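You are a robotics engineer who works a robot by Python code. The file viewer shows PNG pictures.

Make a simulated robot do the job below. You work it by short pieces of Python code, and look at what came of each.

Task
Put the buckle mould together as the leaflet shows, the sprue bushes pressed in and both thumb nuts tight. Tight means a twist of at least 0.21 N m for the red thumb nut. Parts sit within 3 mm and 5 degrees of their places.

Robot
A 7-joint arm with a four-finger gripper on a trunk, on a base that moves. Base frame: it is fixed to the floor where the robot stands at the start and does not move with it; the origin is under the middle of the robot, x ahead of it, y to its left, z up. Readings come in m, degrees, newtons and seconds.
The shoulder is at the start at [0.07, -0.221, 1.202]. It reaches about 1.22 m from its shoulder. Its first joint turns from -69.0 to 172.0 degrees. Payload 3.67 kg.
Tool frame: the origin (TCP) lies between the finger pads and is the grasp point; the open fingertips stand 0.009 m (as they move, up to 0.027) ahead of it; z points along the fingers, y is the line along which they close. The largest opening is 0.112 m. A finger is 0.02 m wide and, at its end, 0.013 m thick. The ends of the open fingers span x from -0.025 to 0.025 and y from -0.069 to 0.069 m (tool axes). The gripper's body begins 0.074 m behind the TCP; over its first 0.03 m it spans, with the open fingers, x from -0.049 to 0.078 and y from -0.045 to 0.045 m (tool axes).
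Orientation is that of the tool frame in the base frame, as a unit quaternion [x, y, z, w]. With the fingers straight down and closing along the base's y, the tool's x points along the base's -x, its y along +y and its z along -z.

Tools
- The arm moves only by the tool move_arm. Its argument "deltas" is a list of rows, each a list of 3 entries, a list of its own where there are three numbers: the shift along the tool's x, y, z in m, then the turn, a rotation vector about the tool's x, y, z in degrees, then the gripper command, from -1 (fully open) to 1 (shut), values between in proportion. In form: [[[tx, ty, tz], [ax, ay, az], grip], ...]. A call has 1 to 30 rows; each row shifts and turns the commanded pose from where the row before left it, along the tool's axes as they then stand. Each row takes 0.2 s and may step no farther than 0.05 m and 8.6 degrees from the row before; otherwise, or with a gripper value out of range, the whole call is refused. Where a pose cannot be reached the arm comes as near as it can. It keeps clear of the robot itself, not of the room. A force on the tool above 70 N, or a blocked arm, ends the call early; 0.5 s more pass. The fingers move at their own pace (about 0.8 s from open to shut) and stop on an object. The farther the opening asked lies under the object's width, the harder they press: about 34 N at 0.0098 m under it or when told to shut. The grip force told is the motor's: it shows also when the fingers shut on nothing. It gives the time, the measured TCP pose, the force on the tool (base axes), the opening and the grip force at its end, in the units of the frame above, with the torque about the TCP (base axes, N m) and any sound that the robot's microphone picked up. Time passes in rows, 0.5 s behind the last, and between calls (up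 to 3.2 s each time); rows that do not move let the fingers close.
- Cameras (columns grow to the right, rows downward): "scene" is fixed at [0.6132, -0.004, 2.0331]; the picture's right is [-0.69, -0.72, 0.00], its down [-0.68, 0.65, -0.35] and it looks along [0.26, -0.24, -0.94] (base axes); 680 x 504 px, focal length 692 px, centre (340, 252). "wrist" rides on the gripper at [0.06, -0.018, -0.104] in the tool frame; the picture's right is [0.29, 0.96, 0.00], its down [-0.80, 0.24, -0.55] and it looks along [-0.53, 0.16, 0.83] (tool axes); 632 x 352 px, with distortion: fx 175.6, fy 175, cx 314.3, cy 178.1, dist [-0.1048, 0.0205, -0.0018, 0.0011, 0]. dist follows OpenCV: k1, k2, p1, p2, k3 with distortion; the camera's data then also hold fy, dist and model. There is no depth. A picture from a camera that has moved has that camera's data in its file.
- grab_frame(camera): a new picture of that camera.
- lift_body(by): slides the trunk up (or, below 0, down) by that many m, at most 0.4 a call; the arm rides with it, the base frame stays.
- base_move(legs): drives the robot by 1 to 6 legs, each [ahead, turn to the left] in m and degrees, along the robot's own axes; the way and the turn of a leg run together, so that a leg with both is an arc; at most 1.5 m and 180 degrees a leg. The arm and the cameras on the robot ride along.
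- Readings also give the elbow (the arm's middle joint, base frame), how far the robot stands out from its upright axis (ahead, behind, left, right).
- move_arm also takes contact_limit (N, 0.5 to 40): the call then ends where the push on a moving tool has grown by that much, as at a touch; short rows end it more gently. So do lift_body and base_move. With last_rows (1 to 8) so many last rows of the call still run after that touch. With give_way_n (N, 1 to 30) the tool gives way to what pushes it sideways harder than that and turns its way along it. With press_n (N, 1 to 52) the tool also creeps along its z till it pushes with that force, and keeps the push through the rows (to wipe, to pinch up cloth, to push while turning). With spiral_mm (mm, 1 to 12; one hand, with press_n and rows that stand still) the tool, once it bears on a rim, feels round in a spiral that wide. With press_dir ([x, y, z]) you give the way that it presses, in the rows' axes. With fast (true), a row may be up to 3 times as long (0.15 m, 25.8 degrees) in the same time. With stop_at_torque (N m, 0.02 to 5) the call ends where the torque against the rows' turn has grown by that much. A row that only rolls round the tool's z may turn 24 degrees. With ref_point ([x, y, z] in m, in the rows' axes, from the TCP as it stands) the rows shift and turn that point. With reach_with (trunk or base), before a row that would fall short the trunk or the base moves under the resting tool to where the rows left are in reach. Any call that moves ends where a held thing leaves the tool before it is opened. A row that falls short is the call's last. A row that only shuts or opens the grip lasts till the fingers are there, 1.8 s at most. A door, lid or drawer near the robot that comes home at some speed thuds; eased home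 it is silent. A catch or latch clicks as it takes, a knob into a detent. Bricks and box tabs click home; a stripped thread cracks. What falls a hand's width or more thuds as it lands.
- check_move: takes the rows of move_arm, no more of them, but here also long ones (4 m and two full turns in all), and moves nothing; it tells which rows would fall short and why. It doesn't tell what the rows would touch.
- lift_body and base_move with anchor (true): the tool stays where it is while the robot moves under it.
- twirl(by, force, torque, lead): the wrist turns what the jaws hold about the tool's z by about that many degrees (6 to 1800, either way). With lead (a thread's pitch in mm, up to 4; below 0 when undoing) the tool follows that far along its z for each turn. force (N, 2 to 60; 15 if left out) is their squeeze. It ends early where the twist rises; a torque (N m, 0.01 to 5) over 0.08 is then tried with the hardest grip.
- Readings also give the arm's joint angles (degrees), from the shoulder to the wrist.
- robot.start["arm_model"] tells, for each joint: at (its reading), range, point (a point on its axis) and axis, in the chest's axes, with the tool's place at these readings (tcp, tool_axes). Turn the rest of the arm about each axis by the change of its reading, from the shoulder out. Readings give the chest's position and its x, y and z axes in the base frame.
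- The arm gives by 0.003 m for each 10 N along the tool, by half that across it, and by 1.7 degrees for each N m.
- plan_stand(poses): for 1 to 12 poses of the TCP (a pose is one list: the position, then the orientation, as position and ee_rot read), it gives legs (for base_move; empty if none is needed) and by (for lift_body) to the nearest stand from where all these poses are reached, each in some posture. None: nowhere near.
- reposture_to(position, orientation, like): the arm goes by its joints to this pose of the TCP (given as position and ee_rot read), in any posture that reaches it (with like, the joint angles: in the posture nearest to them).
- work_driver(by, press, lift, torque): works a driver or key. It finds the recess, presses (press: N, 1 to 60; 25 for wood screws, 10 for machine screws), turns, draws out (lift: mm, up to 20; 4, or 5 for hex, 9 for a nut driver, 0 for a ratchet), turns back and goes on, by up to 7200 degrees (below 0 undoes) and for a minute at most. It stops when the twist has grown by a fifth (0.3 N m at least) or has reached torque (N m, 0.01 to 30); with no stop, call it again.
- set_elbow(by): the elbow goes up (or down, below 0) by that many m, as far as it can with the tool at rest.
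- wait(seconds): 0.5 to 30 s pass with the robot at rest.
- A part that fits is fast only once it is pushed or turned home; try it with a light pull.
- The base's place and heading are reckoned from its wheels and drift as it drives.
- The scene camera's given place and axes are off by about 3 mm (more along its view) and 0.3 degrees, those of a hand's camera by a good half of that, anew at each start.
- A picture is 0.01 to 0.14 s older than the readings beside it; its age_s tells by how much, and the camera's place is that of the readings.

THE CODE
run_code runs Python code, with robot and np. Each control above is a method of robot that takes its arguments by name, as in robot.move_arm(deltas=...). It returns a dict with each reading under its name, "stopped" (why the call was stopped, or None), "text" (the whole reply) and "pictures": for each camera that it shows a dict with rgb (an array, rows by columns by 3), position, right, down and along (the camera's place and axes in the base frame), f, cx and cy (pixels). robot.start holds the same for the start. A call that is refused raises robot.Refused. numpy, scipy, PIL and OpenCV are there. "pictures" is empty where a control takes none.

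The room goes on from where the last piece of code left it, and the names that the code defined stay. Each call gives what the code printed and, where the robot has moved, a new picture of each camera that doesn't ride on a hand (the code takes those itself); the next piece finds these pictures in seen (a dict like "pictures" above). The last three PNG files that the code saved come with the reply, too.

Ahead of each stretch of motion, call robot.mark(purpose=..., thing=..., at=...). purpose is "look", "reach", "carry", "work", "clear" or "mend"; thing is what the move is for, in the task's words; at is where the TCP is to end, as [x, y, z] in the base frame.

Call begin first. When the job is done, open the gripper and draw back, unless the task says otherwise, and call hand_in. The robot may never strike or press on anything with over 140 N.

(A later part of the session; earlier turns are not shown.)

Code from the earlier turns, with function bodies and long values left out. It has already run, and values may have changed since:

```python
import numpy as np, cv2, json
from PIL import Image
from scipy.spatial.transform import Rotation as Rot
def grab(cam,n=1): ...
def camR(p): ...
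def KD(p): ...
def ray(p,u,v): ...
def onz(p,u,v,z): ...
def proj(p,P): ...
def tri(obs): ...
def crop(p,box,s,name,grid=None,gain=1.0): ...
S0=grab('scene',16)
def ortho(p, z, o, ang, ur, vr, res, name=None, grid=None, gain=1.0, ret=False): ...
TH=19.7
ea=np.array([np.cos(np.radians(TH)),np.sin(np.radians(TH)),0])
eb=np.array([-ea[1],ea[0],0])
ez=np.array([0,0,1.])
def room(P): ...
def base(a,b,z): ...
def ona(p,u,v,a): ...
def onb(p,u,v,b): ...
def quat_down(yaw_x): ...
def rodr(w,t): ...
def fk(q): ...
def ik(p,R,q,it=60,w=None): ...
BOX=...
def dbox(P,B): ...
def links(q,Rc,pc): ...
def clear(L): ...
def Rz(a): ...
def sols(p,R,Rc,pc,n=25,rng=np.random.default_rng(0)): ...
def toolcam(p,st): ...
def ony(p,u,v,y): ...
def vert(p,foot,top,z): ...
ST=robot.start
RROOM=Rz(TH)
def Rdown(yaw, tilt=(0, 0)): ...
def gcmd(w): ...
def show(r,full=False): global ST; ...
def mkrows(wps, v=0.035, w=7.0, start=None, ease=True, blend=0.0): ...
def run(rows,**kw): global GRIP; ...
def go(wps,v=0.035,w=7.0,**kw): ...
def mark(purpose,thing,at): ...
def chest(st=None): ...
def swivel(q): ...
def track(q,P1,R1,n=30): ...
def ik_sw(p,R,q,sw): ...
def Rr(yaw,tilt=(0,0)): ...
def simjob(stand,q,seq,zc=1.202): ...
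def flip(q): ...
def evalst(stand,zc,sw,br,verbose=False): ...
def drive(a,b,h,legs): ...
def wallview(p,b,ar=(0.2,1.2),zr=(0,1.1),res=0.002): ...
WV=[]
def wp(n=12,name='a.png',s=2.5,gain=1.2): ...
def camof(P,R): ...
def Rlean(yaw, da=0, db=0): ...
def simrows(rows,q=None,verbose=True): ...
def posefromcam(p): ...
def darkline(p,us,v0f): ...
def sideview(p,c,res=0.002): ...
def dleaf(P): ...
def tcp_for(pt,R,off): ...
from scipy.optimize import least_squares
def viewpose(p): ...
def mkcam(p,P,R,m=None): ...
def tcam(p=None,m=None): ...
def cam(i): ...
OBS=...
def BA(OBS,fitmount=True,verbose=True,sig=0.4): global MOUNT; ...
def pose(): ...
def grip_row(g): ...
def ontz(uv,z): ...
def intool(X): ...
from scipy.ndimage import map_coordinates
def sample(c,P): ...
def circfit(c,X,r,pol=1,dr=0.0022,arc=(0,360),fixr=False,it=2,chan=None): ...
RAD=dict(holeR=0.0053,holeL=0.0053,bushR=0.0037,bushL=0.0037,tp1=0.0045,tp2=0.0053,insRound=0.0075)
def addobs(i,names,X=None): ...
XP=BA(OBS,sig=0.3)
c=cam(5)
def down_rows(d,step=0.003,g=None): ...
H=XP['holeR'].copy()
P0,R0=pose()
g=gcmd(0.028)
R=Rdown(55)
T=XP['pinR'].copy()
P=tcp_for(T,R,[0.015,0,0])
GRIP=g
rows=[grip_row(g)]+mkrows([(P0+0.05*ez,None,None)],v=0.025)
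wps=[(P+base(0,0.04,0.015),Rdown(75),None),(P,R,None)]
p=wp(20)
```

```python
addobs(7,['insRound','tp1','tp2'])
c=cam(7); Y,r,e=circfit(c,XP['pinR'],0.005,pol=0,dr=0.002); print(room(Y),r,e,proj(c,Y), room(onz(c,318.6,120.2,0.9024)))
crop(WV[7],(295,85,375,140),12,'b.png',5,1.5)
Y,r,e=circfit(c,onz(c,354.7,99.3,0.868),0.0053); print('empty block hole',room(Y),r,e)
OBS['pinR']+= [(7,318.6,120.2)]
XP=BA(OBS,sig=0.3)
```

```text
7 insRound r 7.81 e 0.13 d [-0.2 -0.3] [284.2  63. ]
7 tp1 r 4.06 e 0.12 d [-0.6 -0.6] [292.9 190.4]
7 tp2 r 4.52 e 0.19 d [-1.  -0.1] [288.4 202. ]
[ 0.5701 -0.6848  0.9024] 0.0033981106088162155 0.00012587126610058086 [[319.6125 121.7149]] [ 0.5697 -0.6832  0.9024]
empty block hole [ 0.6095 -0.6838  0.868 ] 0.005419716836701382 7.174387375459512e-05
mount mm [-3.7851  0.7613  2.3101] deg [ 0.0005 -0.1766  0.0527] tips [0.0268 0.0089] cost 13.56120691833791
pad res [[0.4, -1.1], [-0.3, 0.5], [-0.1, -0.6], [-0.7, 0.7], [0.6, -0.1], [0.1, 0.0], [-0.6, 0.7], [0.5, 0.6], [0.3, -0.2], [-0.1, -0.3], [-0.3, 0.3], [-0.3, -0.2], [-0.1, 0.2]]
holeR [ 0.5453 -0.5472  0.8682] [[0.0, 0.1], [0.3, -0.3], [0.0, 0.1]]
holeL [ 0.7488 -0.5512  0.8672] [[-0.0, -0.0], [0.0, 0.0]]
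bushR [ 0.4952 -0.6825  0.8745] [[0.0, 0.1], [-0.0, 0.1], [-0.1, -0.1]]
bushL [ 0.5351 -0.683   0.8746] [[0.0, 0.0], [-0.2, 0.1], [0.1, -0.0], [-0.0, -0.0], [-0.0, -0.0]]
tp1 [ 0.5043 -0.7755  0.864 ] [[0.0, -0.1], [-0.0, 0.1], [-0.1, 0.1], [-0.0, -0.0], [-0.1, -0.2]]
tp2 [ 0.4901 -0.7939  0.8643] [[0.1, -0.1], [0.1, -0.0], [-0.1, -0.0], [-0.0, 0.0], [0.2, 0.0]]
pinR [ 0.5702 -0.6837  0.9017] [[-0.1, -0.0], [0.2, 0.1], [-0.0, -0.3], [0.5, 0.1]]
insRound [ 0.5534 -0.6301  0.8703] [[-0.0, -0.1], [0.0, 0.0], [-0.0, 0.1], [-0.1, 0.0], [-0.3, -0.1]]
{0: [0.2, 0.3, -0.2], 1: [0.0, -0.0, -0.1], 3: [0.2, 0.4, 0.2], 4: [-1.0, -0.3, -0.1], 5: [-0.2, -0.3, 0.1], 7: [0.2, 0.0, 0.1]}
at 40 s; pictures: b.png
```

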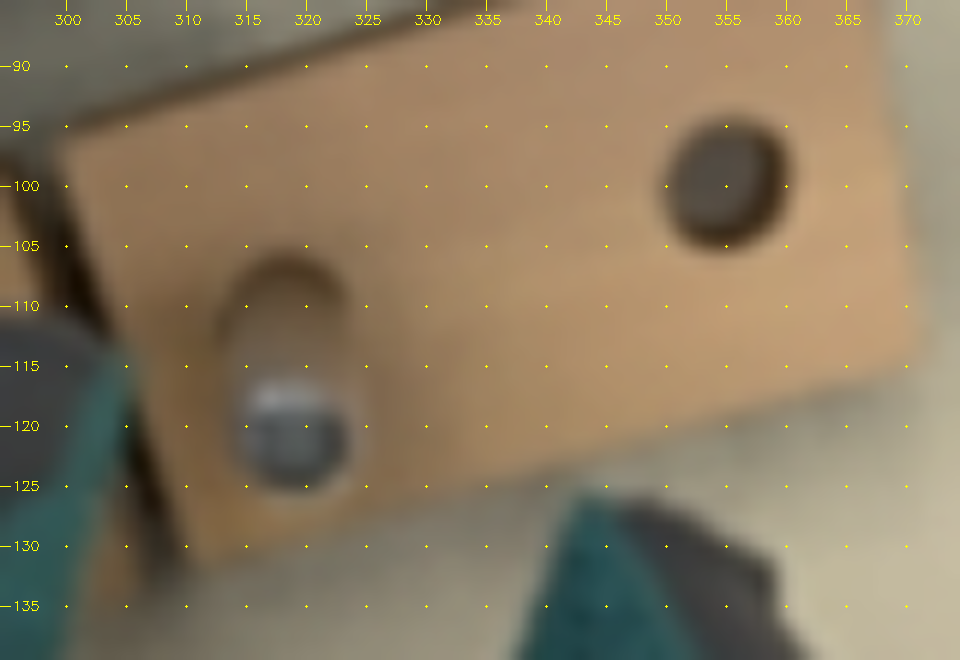

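```python
R=Rdown(55); P=tcp_for(base(0.5702,-0.6839,0.911),R,[0.015,0,0])
mark('reach','guide pin',P)
run(mkrows([(P+0.022*ez,R,None),(P,R,None)],v=0.02)+[grip_row(GRIP),grip_row(1)])
p=wp(12,None); print('pin top in tool',intool(XP['pinR'])); crop(p,(290,100,360,170),10,'b.png',5,1.6)
P0,R0=pose(); R=Rdown(65); H=XP['holeL'].copy(); H[2]=0.945
P=tcp_for(H,R,[0.034,0,0])
wps=[(P0+0.035*ez,None,None),(P0+base(0.04,0.03,0.055),None,None),(P+base(-0.02,-0.02,0.01),R,None),(P,R,None)]
simrows(mkrows(wps,v=[0.015,0.03,0.035,0.015]))
mark('carry','guide pin',tcp_for(H,R,[0.015,0,0])-0.031*ez)
go(wps,v=[0.015,0.03,0.035,0.015])
p=wp(20); crop(p,(270,50,380,160),10,'c.png',5,1.6)
```

```text
t 42.1 stop: None | room [ 0.5614 -0.696   0.9108] yaw 54.9 z [-0.003  0.001 -1.   ] F [ 0.4 -1.7  0.5] T [-0.06  0.    0.01] w 0.0099 ff 33.9
   q [124.3, 23.5, -63.9, 106.0, 61.7, -46.6, -14.6] elbow [ 0.816 -0.442  1.447] chest z 1.2019
   > mean force: [0.19, -0.3, 0.02]
   > joints allow a turn about the tool's z of: [190.0, -230.0]
view 8
pin top in tool [0.015  0.0007 0.0087]
sim 11 rows q [128.   4. -55. 121.  65. -43. -15.] sw -38 err 0.000 dq 3 clear 0.025 door rack 0.141 [ 0.93 -0.3   1.51]
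t 44.0 stop: stopped in row 8: the arm was blocked (forearm on something outside); the commanded pose is now the measured one | room [ 0.6452 -0.6419  0.9573] yaw 58.5 z [-0.005 -0.004 -1.   ] F [-0.6  0.3  0.4] T [-0.01  0.   -0.03] w 0.0099 ff 34.1
   q [127.5, 11.5, -62.4, 114.6, 61.9, -46.8, -13.4] elbow [ 0.883 -0.357  1.495] chest z 1.2012
   > joints allow a turn about the tool's z of: [190.0, -240.0]
   > the forearm leant on something, up to 26 N
   > stops so far: 1
   > stopped in row 8: the arm was blocked (forearm on something outside); the commanded pose is now the measured one
view 9
at 44 s; pictures: scene, b.png, a.png, c.png
```

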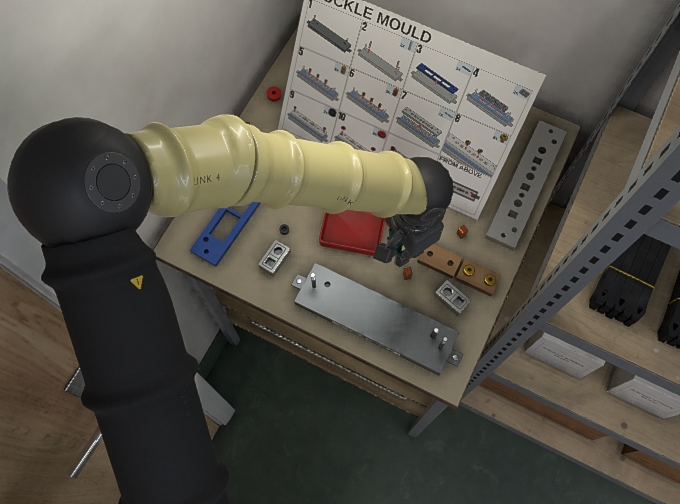

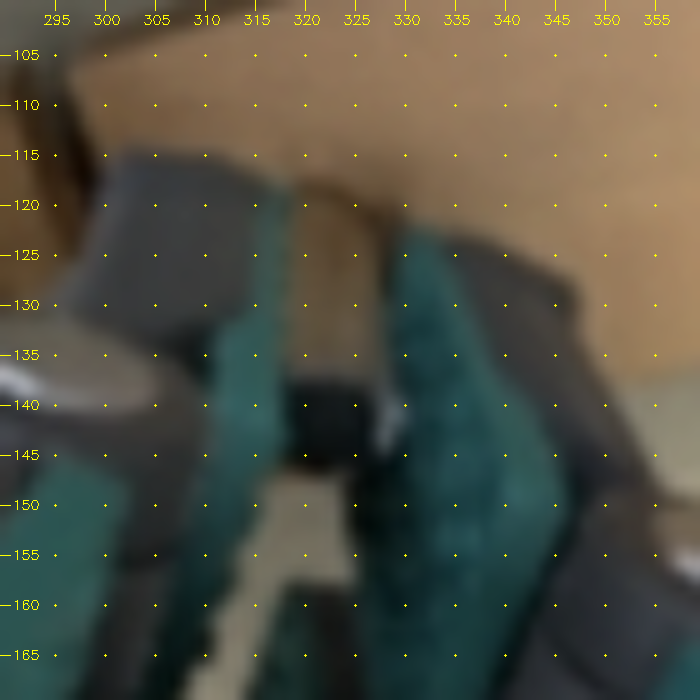

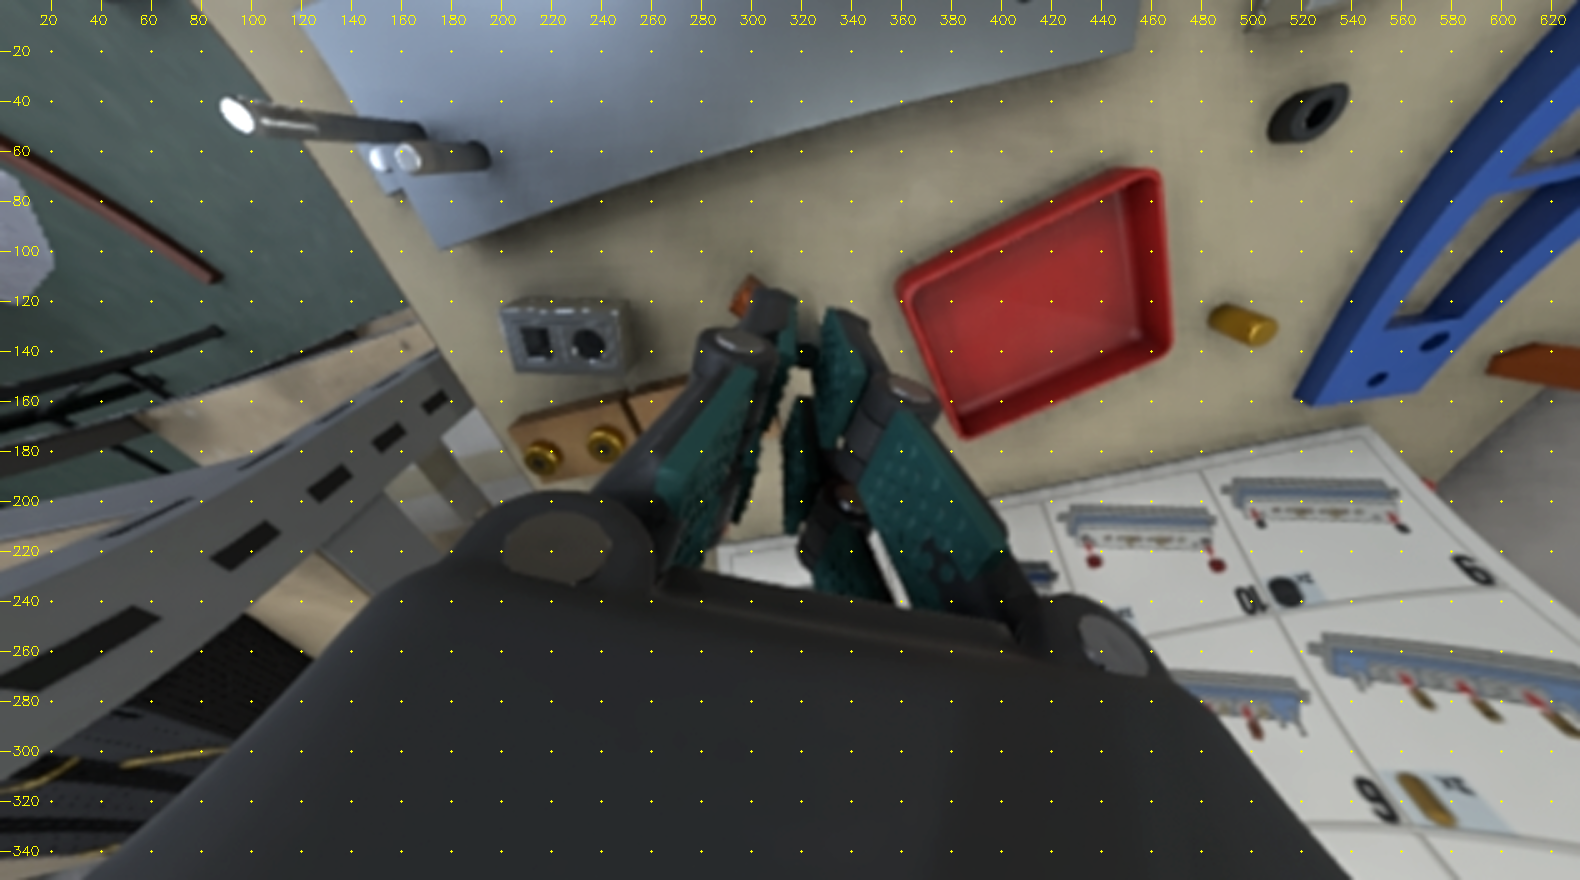

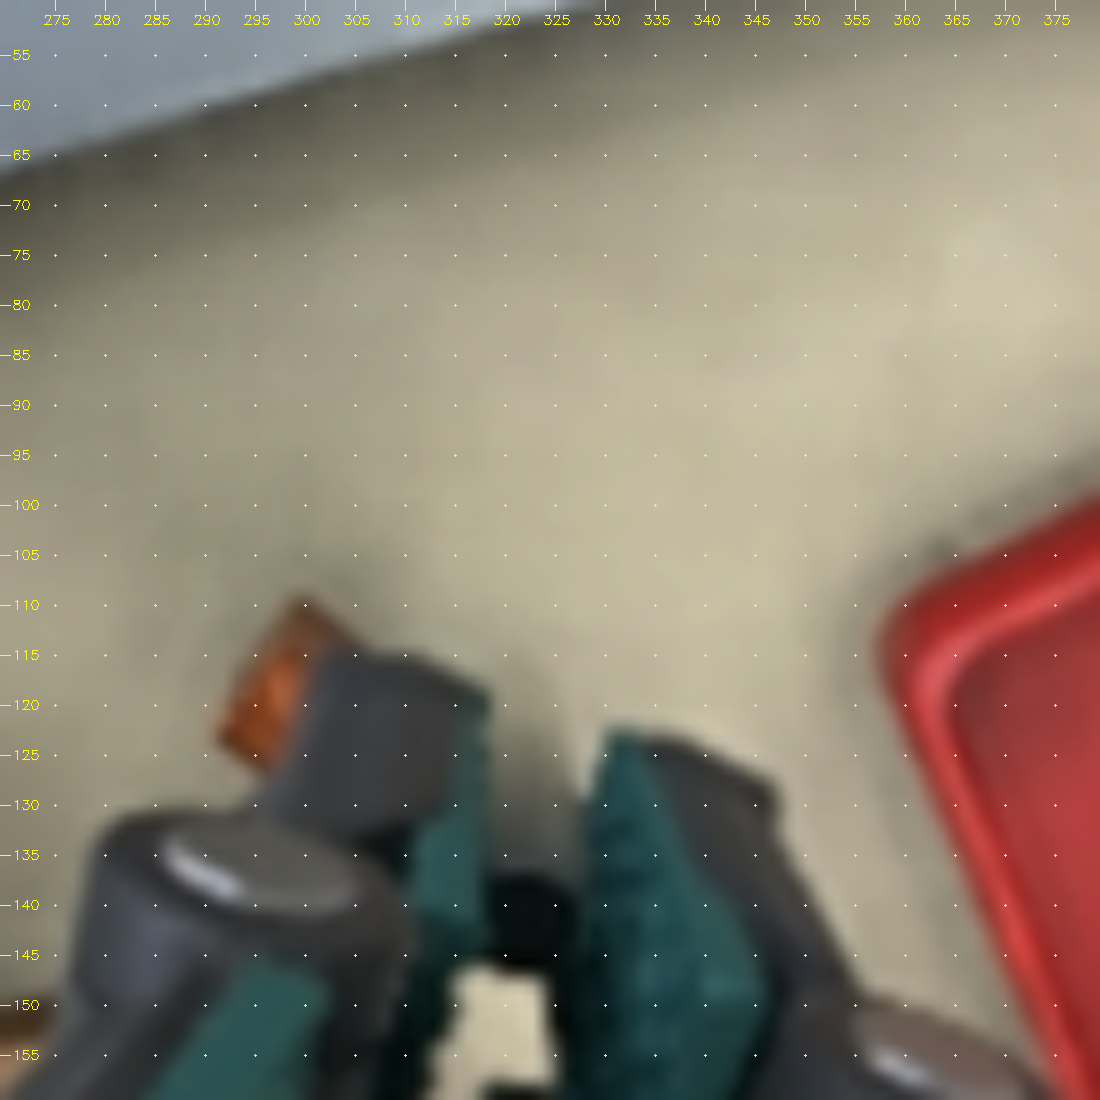

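```python
BOX['door']=(0.945,2,-0.34,0.6,0,2.2)
def spheres(q,Rc,pc,w=0.04):
    P,Rm,pts,axs=fk(q); ch=[pts[1],pts[2],pts[3],pts[4],pts[5],P-0.13*Rm[:,2]]; rr=[0.06,0.06,0.068,0.056,0.047,0.045]
    L=np.concatenate([np.linspace(ch[i],ch[i+1],8) for i in range(5)]); r=np.concatenate([np.linspace(rr[i],rr[i+1],8) for i in range(5)])
    G=[(x,y,z,0.01) for x in(-0.039,0.068) for y in(-0.035,0.035) for z in(-0.084,-0.11)]+[(0.075,-0.022,-0.125,0.027)]+[(x,s*(w/2+0.014),-0.02,0.011) for x in(-0.017,0.017) for s in(-1,1)]
    G=np.array(G); L=np.r_[L,P+G[:,:3]@Rm.T]; r=np.r_[r,G[:,3]]
    return L@Rc.T+pc,r
def margins(q,Rc,pc,w=0.04):
    L,r=spheres(q,Rc,pc,w); d={k:(dbox(L,B)-r).min() for k,B in BOX.items() if k!='table'}; d['leaf']=(dleaf(L)-r).min(); return d
def fmt(m): return ' '.join('%s %.0f'%(k,v*1e3) for k,v in m.items() if v<0.06)
def simrows(rows,q=None,verbose=True,start=None,ch=None):
    q=np.array(ST['joint angles']) if q is None else q; Rc,pc=ch or chest(); P,R=start or pose(); Rcr=RROOM.T@Rc; pcr=room(pc); M={}; em=0; dq=0
    for d,w,g in rows:
        P=P+R.apply(d); R=R*Rot.from_rotvec(np.radians(w)); qn,e=ik(Rc.T@(P-pc),Rc.T@R.as_matrix(),q); em=max(em,e); dq=max(dq,np.abs(qn-q).max()); q=qn
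        for k,v in margins(q,Rcr,pcr,(1-g)*0.056).items(): M[k]=min(M.get(k,9),v)
    if verbose: print('sim',len(rows),'rows q',q.round(),'sw %.0f err %.3f dq %.0f |'%(swivel(q),em,dq),fmt(M),'| elbow',(Rcr@fk(q)[2][3]+pcr).round(2))
    return q,min(M.values()),em
class Gate(Exception): pass
def gated(rows,minm=0.015,**kw):
    q,m,e=simrows(rows)
    if m<minm or e>0.002: raise Gate('clearance %.3f err %.3f'%(m,e))
    c=robot.check_move(deltas=rows)
    if 'every row is in reach' not in c['text']: raise Gate(c['text'])
    r=run(rows,**kw)
    if r['stopped'] and 'contact_limit' not in kw: raise Gate(r['stopped'])
    return r
def go(wps,v=0.035,w=7.0,minm=0.015,pre=[],post=[],**kw): return gated(pre+mkrows(wps,v,w)+post,minm,**kw)
def simrepo(P,R,sw,q0=None,ch=None,verbose=True,w=0.04):
    q0=np.array(ST['joint angles']) if q0 is None else q0; Rc,pc=ch or chest(); Rcr=RROOM.T@Rc; pcr=room(pc)
    q=track(q0,Rc.T@(P-pc),Rc.T@R.as_matrix(),12); qf,e=ik_sw(Rc.T@(P-pc),Rc.T@R.as_matrix(),q,sw); M={}; path=[]
    for s in np.linspace(0,1,11):
        q=q0+s*(qf-q0); Pq,Rq,_,_=fk(q); path.append(np.r_[Rcr@Pq+pcr,np.degrees(np.arccos(min(1,-(Rcr@Rq)[2,2])))])
        if s>0:
            for k,v in margins(q,Rcr,pcr,w).items(): M[k]=min(M.get(k,9),v)
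    if verbose: print('repo q',qf.round(),'sw %.0f err %.3f |'%(swivel(qf),e),fmt(M)); print(np.array(path)[1:-1:2].round(3).tolist())
    return qf,min(M.values()),e
Rc,pc=chest(); print(fmt(margins(np.array(ST['joint angles']),RROOM.T@Rc,room(pc))))
q=np.array(ST['joint angles']); P_,R_,_,_=fk(q)
for sw in (-25,-15,-8,0):
    qq,e=ik_sw(P_,R_,q,sw); print(sw,qq.round(),'dz',(fk(qq)[2][3]-fk(q)[2][3])[2]); simrows(mkrows([(P+base(-0.02,-0.02,0.01),R,None),(P,R,None)]),qq)
simrepo(P,R,-8)
```

```text
door 1
-25 [138.  18. -56. 115.  45. -36.  -2.] dz 0.05718551709632402
sim 5 rows q [139.  11. -48. 120.  48. -32.  -2.] sw -23 err 0.000 dq 2 | door 44 | elbow [ 0.83 -0.33  1.56]
-15 [146.  23. -53. 115.  30. -31.  11.] dz 0.0813363294021186
sim 5 rows q [144.  17. -44. 120.  31. -26.  12.] sw -13 err 0.000 dq 2 |  | elbow [ 0.77 -0.34  1.58]
-8 [150.  26. -51. 115.  16. -28.  22.] dz 0.09105102885832339
sim 5 rows q [148.  21. -42. 120.  18. -24.  24.] sw -7 err 0.000 dq 2 |  | elbow [ 0.73 -0.36  1.59]
0 [156.  30. -49. 115.  -1. -27.  37.] dz 0.09494684588439511
sim 5 rows q [152.  25. -39. 120.   0. -23.  40.] sw -0 err 0.000 dq 2 |  | elbow [ 0.68 -0.37  1.6 ]
repo q [148.  20. -42. 120.  20. -24.  22.] sw -8 err 0.000 | door 14
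[[0.648, -0.63, 0.952, 1.58], [0.658, -0.612, 0.944, 3.85], [0.672, -0.599, 0.939, 4.692], [0.693, -0.589, 0.938, 3.996], [0.719, -0.584, 0.942, 1.719]]
at 44 s; pictures: none, as the robot has not moved
```

```python
mark('mend','elbow away from the door frame',ST['position'])
show(robot.set_elbow(by=0.088)); print(swivel(np.array(ST['joint angles'])))
mark('carry','guide pin',tcp_for(H,R,[0.015,0,0])-0.031*ez)
go([(P+base(-0.02,-0.02,0.01),R,None),(P,R,None)],v=[0.035,0.02])
p=wp(20); crop(p,(270,50,380,160),10,'c.png',5,1.6)
```

```text
t 45.5 stop: None | room [ 0.646  -0.6418  0.9603] yaw 58.7 z [-0.004 -0.006 -1.   ] F [-0.  -0.4  0.1] T [ 0.02 -0.02 -0.02] w 0.0099 ff 33.3
   q [147.4, 23.9, -52.1, 114.5, 25.0, -29.6, 15.1] elbow [ 0.711 -0.376  1.583] chest z 1.201
   > the forearm leant on something, up to 14 N
   > stops so far: 1
-12.439983112598435
sim 5 rows q [146.  19. -43. 120.  26. -25.  16.] sw -11 err 0.000 dq 3 |  | elbow [ 0.75 -0.35  1.59]
t 47.1 stop: None | room [ 0.734  -0.5826  0.9442] yaw 64.6 z [ 0.004  0.002 -1.   ] F [-0.4  0.6 -0.5] T [-0.   -0.03 -0.03] w 0.0099 ff 34.0
   q [146.1, 18.9, -43.0, 120.5, 26.5, -24.7, 16.3] elbow [ 0.751 -0.352  1.589] chest z 1.2026
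   > joints allow a turn about the tool's z of: [190.0, -260.0]
   > stops so far: 1
view 10
at 47 s; pictures: scene, a.png, c.png
```

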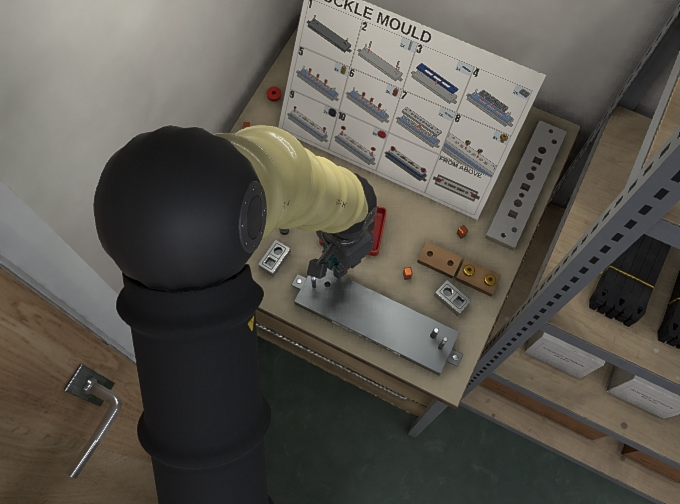

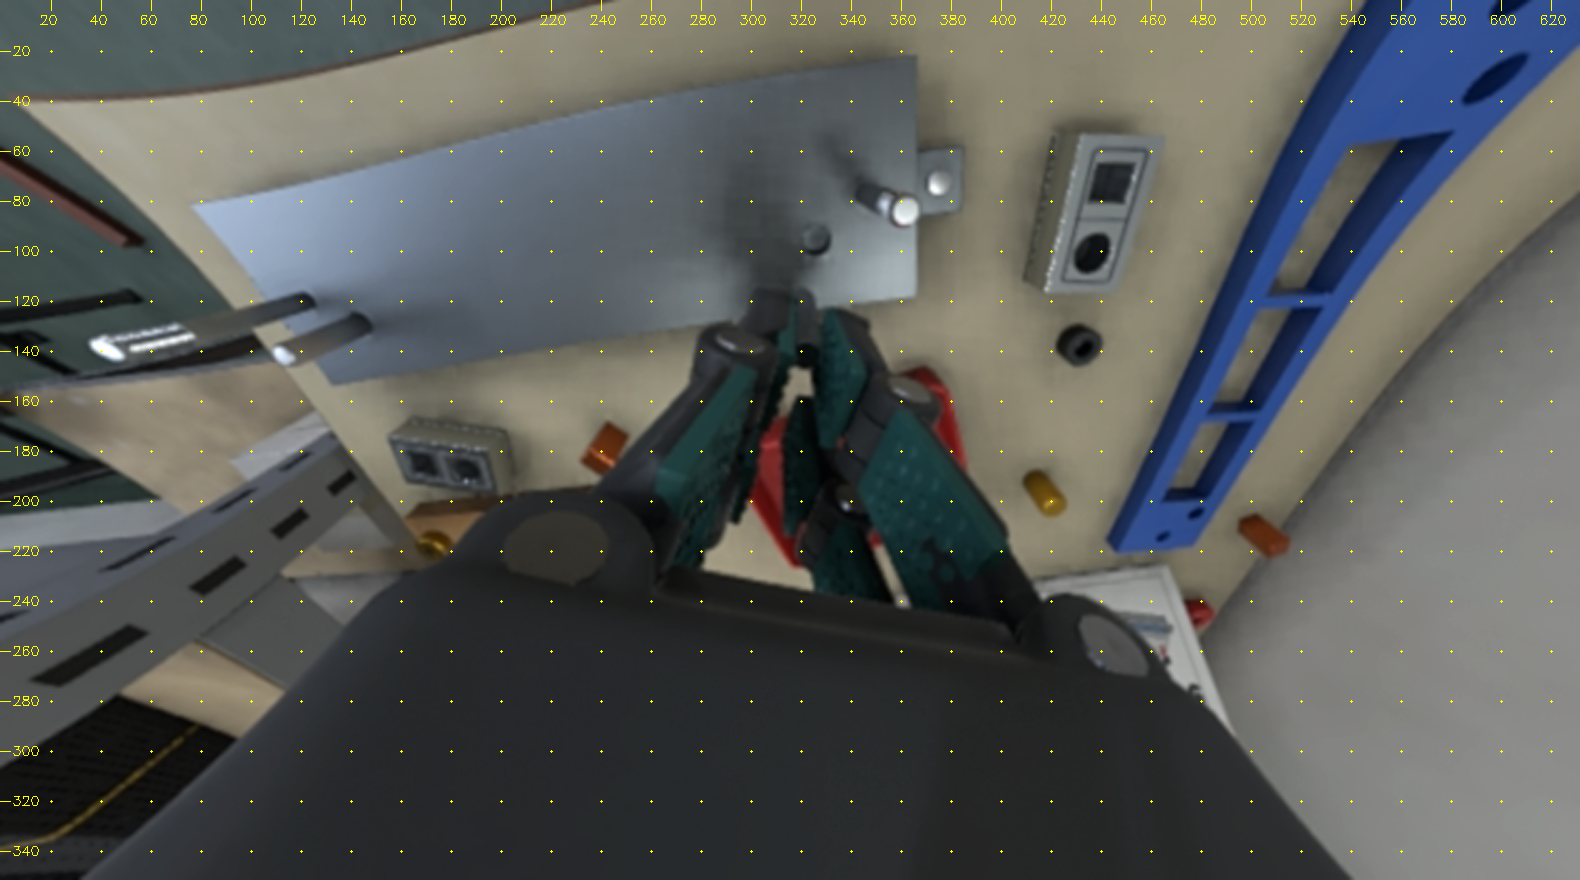

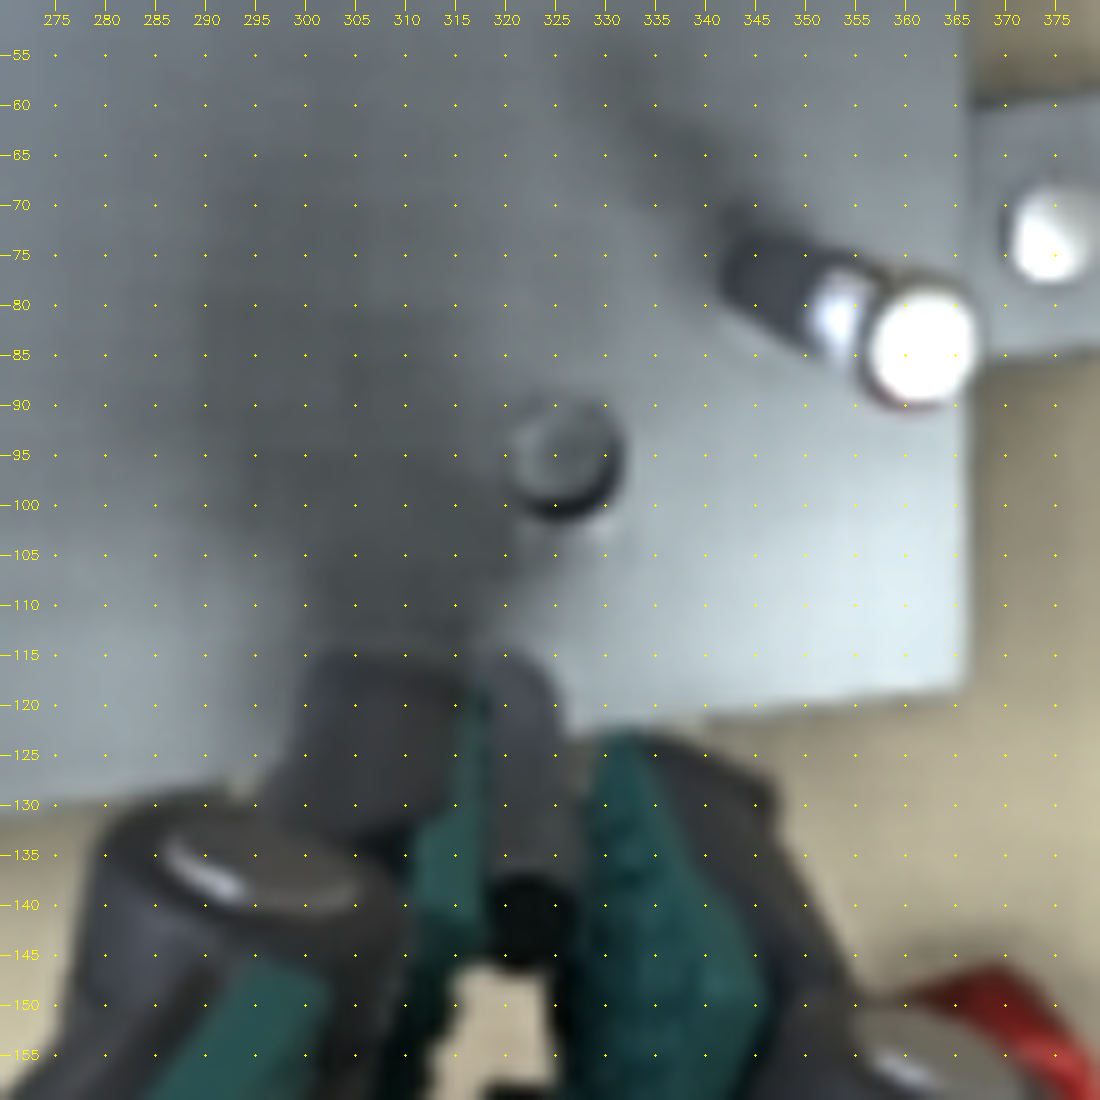

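```python
def overlay(c,box,s,name,curves,gain=1.5,grid=None):
    x0,y0,x1,y1=box
    a=cv2.resize(np.clip(c['flt'][y0:y1,x0:x1]*gain,0,255).astype(np.uint8),None,fx=s,fy=s,interpolation=cv2.INTER_CUBIC); a=np.ascontiguousarray(a)
    for cv_ in curves:
        cc,P,col=cv_; uv=(proj(cc,P)-[x0,y0]+.5)*s-.5
        for q in uv: cv2.circle(a,(int(round(q[0])),int(round(q[1]))),1,col,-1)
    Image.fromarray(a).save(name)
def circ(X,r,e1=ea,e2=eb,n=36):
    t=np.linspace(0,2*np.pi,n,endpoint=False); return np.array(X)+r*(np.cos(t)[:,None]*e1+np.sin(t)[:,None]*e2)
EX,EY,EZ=np.eye(3)
c=cam(10); t=tcam(WV[10]); ZP=0.868
Y,r,e=circfit(c,onz(c,326,95.3,ZP),0.0053,arc=(150,400),dr=0.0015); print(room(Y),r,e,intool(Y))
Y2=onz(c,326,95.3,ZP); print(room(Y2),intool(Y2),'stud foot',room(onz(c,345.5,77.3,ZP)))
overlay(c,(295,70,355,155),13,'c.png',[(c,circ(Y2,0.0053),(255,0,0)),(t,circ([0.015,0,0.058],0.005,EX,EY),(0,255,0)),(t,circ([0.015,0,0.009],0.004,EX,EY),(0,255,0))])
```

```text
[ 0.7495 -0.55    0.868 ] 0.005919023976561142 5.59746577151834e-05 [0.0352 0.0003 0.0764]
[ 0.7497 -0.5501  0.868 ] [0.0352 0.0005 0.0764] stud foot [ 0.769  -0.5371  0.868 ]
at 47 s; pictures: c.png
```

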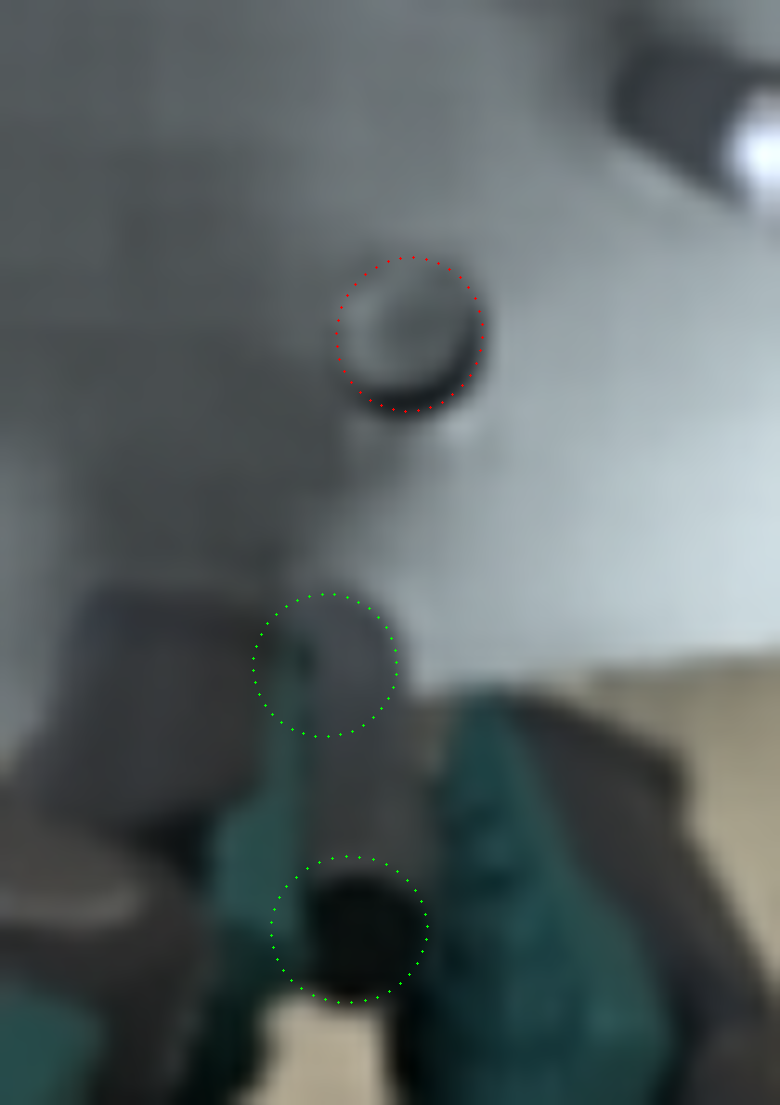

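```python
XP['holeL']=Y.copy(); OBS['holeL'].append((10,*proj(c,Y)[0]))
R=Rdown(65); H=Y.copy(); H[2]=0.933; P=tcp_for(H,R,[0.0153,0.0004,0])
mark('carry','guide pin',P-0.02*ez)
go([(P+0.004*ez,R,None),(P,R,None)],v=[0.005,0.004],post=down_rows(0.027,0.003),contact_limit=7)
```

```text
sim 16 rows q [144.  21. -40. 122.  28. -20.  16.] sw -9 err 0.000 dq 0 |  | elbow [ 0.76 -0.37  1.57]
t 49.9 stop: stopped in row 11: the force on the tool changed by as much as was asked; the commanded pose now lies on the row's line, as far along as the tool got | room [ 0.7415 -0.5636  0.9253] yaw 65.0 z [ 0.004  0.002 -1.   ] F [ 0.5 -0.3  1.4] T [ 0.03 -0.05 -0.03] w 0.0099 ff 33.6
   q [145.2, 19.5, -40.7, 122.3, 27.2, -21.5, 16.3] elbow [ 0.755 -0.358  1.58 ] chest z 1.2025
   > joints allow a turn about the tool's z of: [190.0, -260.0]
   > stops so far: 1
   > stopped in row 11: the force on the tool changed by as much as was asked; the commanded pose now lies on the row's line, as far along as the tool got
at 50 s; pictures: scene
```

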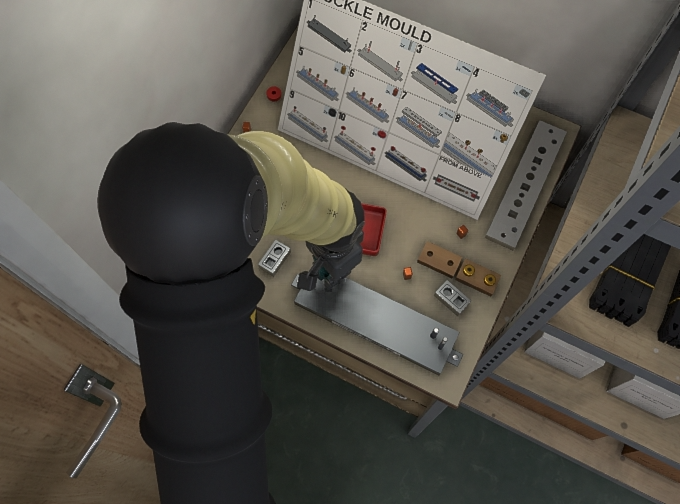

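```python
p=wp(20,None); c=cam(11); t=tcam(p)
print('hole in tool',intool(Y))
# register against the previous view by the stud top and lug screw
for n,uv,z in [('studtop',(361.8,84.2),0.929)]: X=onz(cam(10),*uv,z); print(room(X),proj(c,X))
overlay(c,(295,70,385,155),11,'c.png',[(c,circ(Y,0.0053),(255,0,0)),(t,circ([0.0153,0.0004,0.057],0.005,EX,EY),(0,255,0)),(c,circ(X,0.003),(255,0,255))])
overlay(c,(295,70,385,155),11,'b.png',[],gain=2)
```

```text
view 11
hole in tool [0.0142 0.0004 0.0578]
[ 0.7694 -0.5376  0.929 ] [[354.7328 125.7367]]
at 50 s; pictures: c.png, b.png
```

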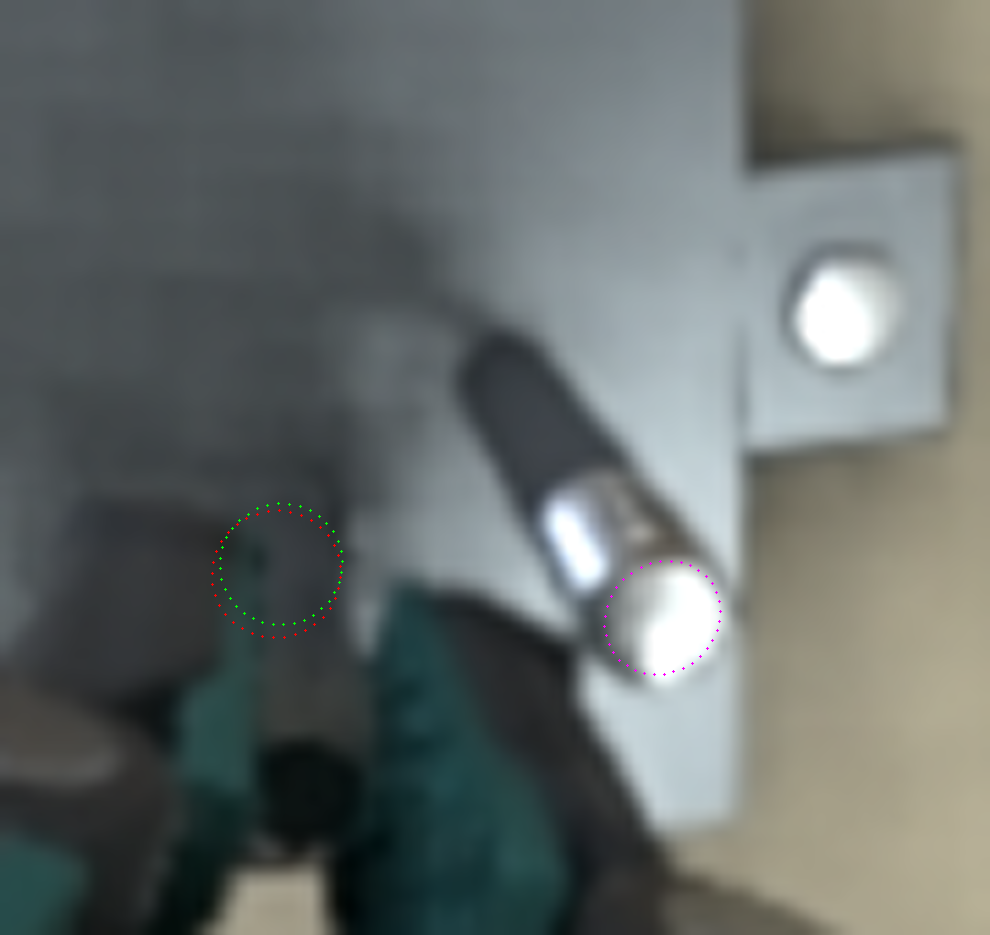

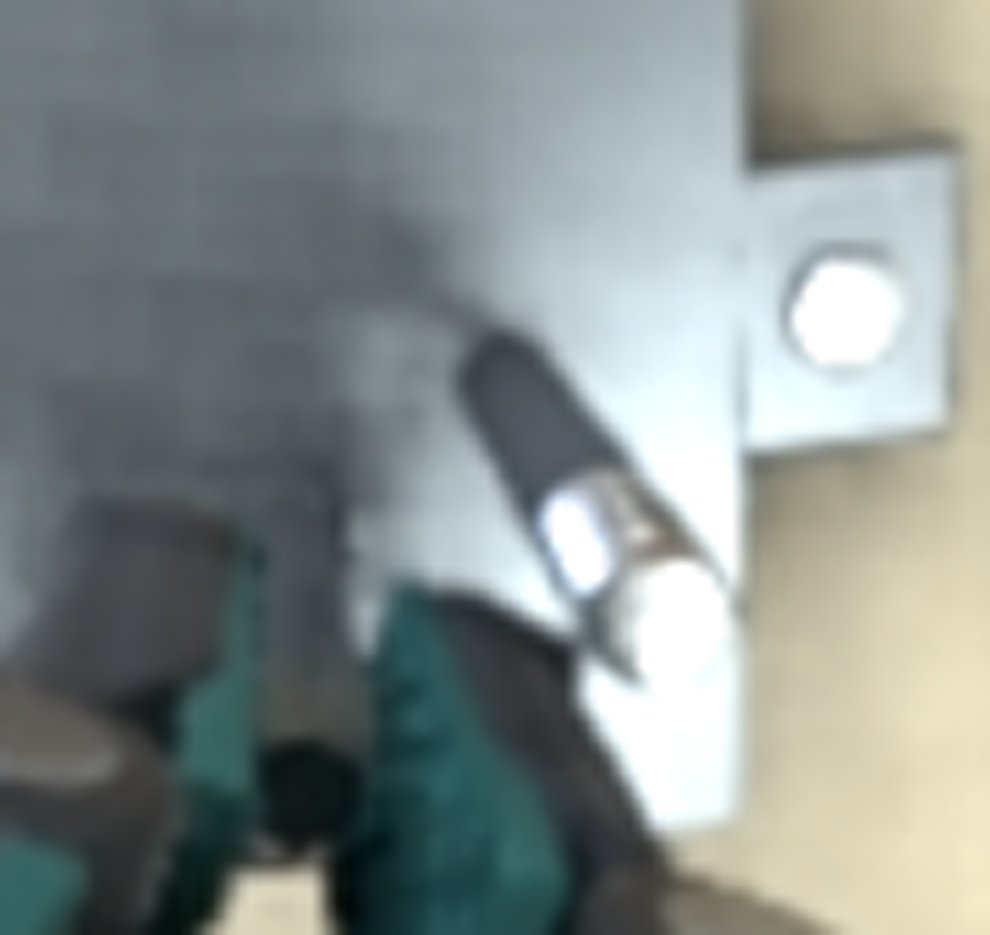

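```python
rows=[[[-0.0013,0.,-0.0006],[0.,0.,0.],1.0],grip_row(1)]+down_rows(0.018,0.003)
gated(rows,contact_limit=7)
```

```text
sim 8 rows q [144.  21. -40. 122.  27. -20.  16.] sw -9 err 0.000 dq 0 |  | elbow [ 0.75 -0.37  1.57]
t 52.2 stop: stopped in row 8: the force on the tool changed by as much as was asked; the commanded pose now lies on the row's line, as far along as the tool got | room [ 0.7425 -0.5654  0.9124] yaw 65.2 z [ 0.003 -0.003 -1.   ] F [ 1.  -2.4 -0.8] T [-0.1   0.01 -0.04] w 0.0099 ff 33.9
   q [144.2, 20.8, -39.9, 122.0, 27.3, -19.9, 16.1] elbow [ 0.756 -0.367  1.574] chest z 1.2025
   > joints allow a turn about the tool's z of: [190.0, -270.0]
   > stops so far: 1
   > stopped in row 8: the force on the tool changed by as much as was asked; the commanded pose now lies on the row's line, as far along as the tool got
at 52 s; pictures: scene
```

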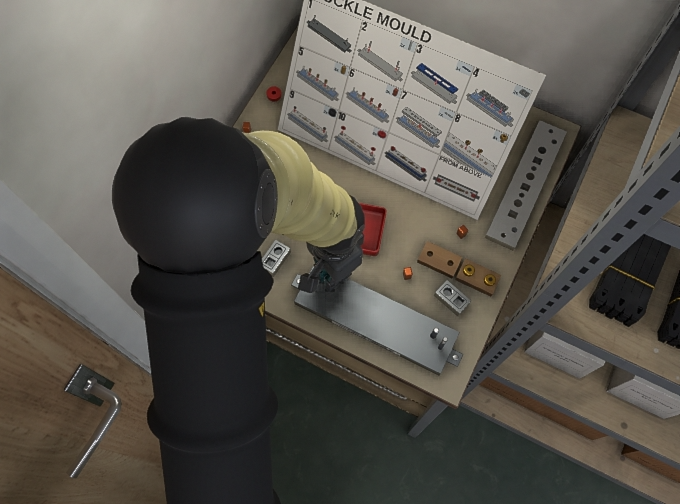

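```python
P0,R0=pose(); g=gcmd(0.028)
mark('clear','guide pin',P0+0.055*ez)
GRIP=g
go([(P0+0.055*ez,None,None)],v=0.025,pre=[grip_row(g)])
p=wp(20)
ims=[ortho(cam(i),0.862,(0,0),TH+180,(-1.03,-0.88),(0.46,0.80),0.0004,None,0.02,1.5) for i in (9,10,12)]
S1=dict(S0); S1['position']=S0['position']+base(-0.0185,-0.006,0.008)
ims.append(ortho(S1,0.862,(0,0),TH+180,(-1.03,-0.88),(0.46,0.80),0.0004,None,0.02,1.5))
Image.fromarray(np.hstack(ims)).save('b.png')
```

```text
sim 5 rows q [148.  16. -43. 122.  26. -26.  17.] sw -11 err 0.000 dq 2 |  | elbow [ 0.76 -0.32  1.61]
t 53.8 stop: None | room [ 0.7421 -0.5635  0.9669] yaw 65.2 z [ 0.005 -0.002 -1.   ] F [ 0.6  0.4 -0.5] T [-0.   -0.01 -0.02] w 0.0276 ff 0.0
   q [148.1, 16.0, -43.0, 122.7, 26.3, -25.6, 17.2] elbow [ 0.759 -0.327  1.606] chest z 1.2026
   > joints allow a turn about the tool's z of: [190.0, -250.0]
   > stops so far: 1
view 12
at 54 s; pictures: scene, a.png, b.png
```

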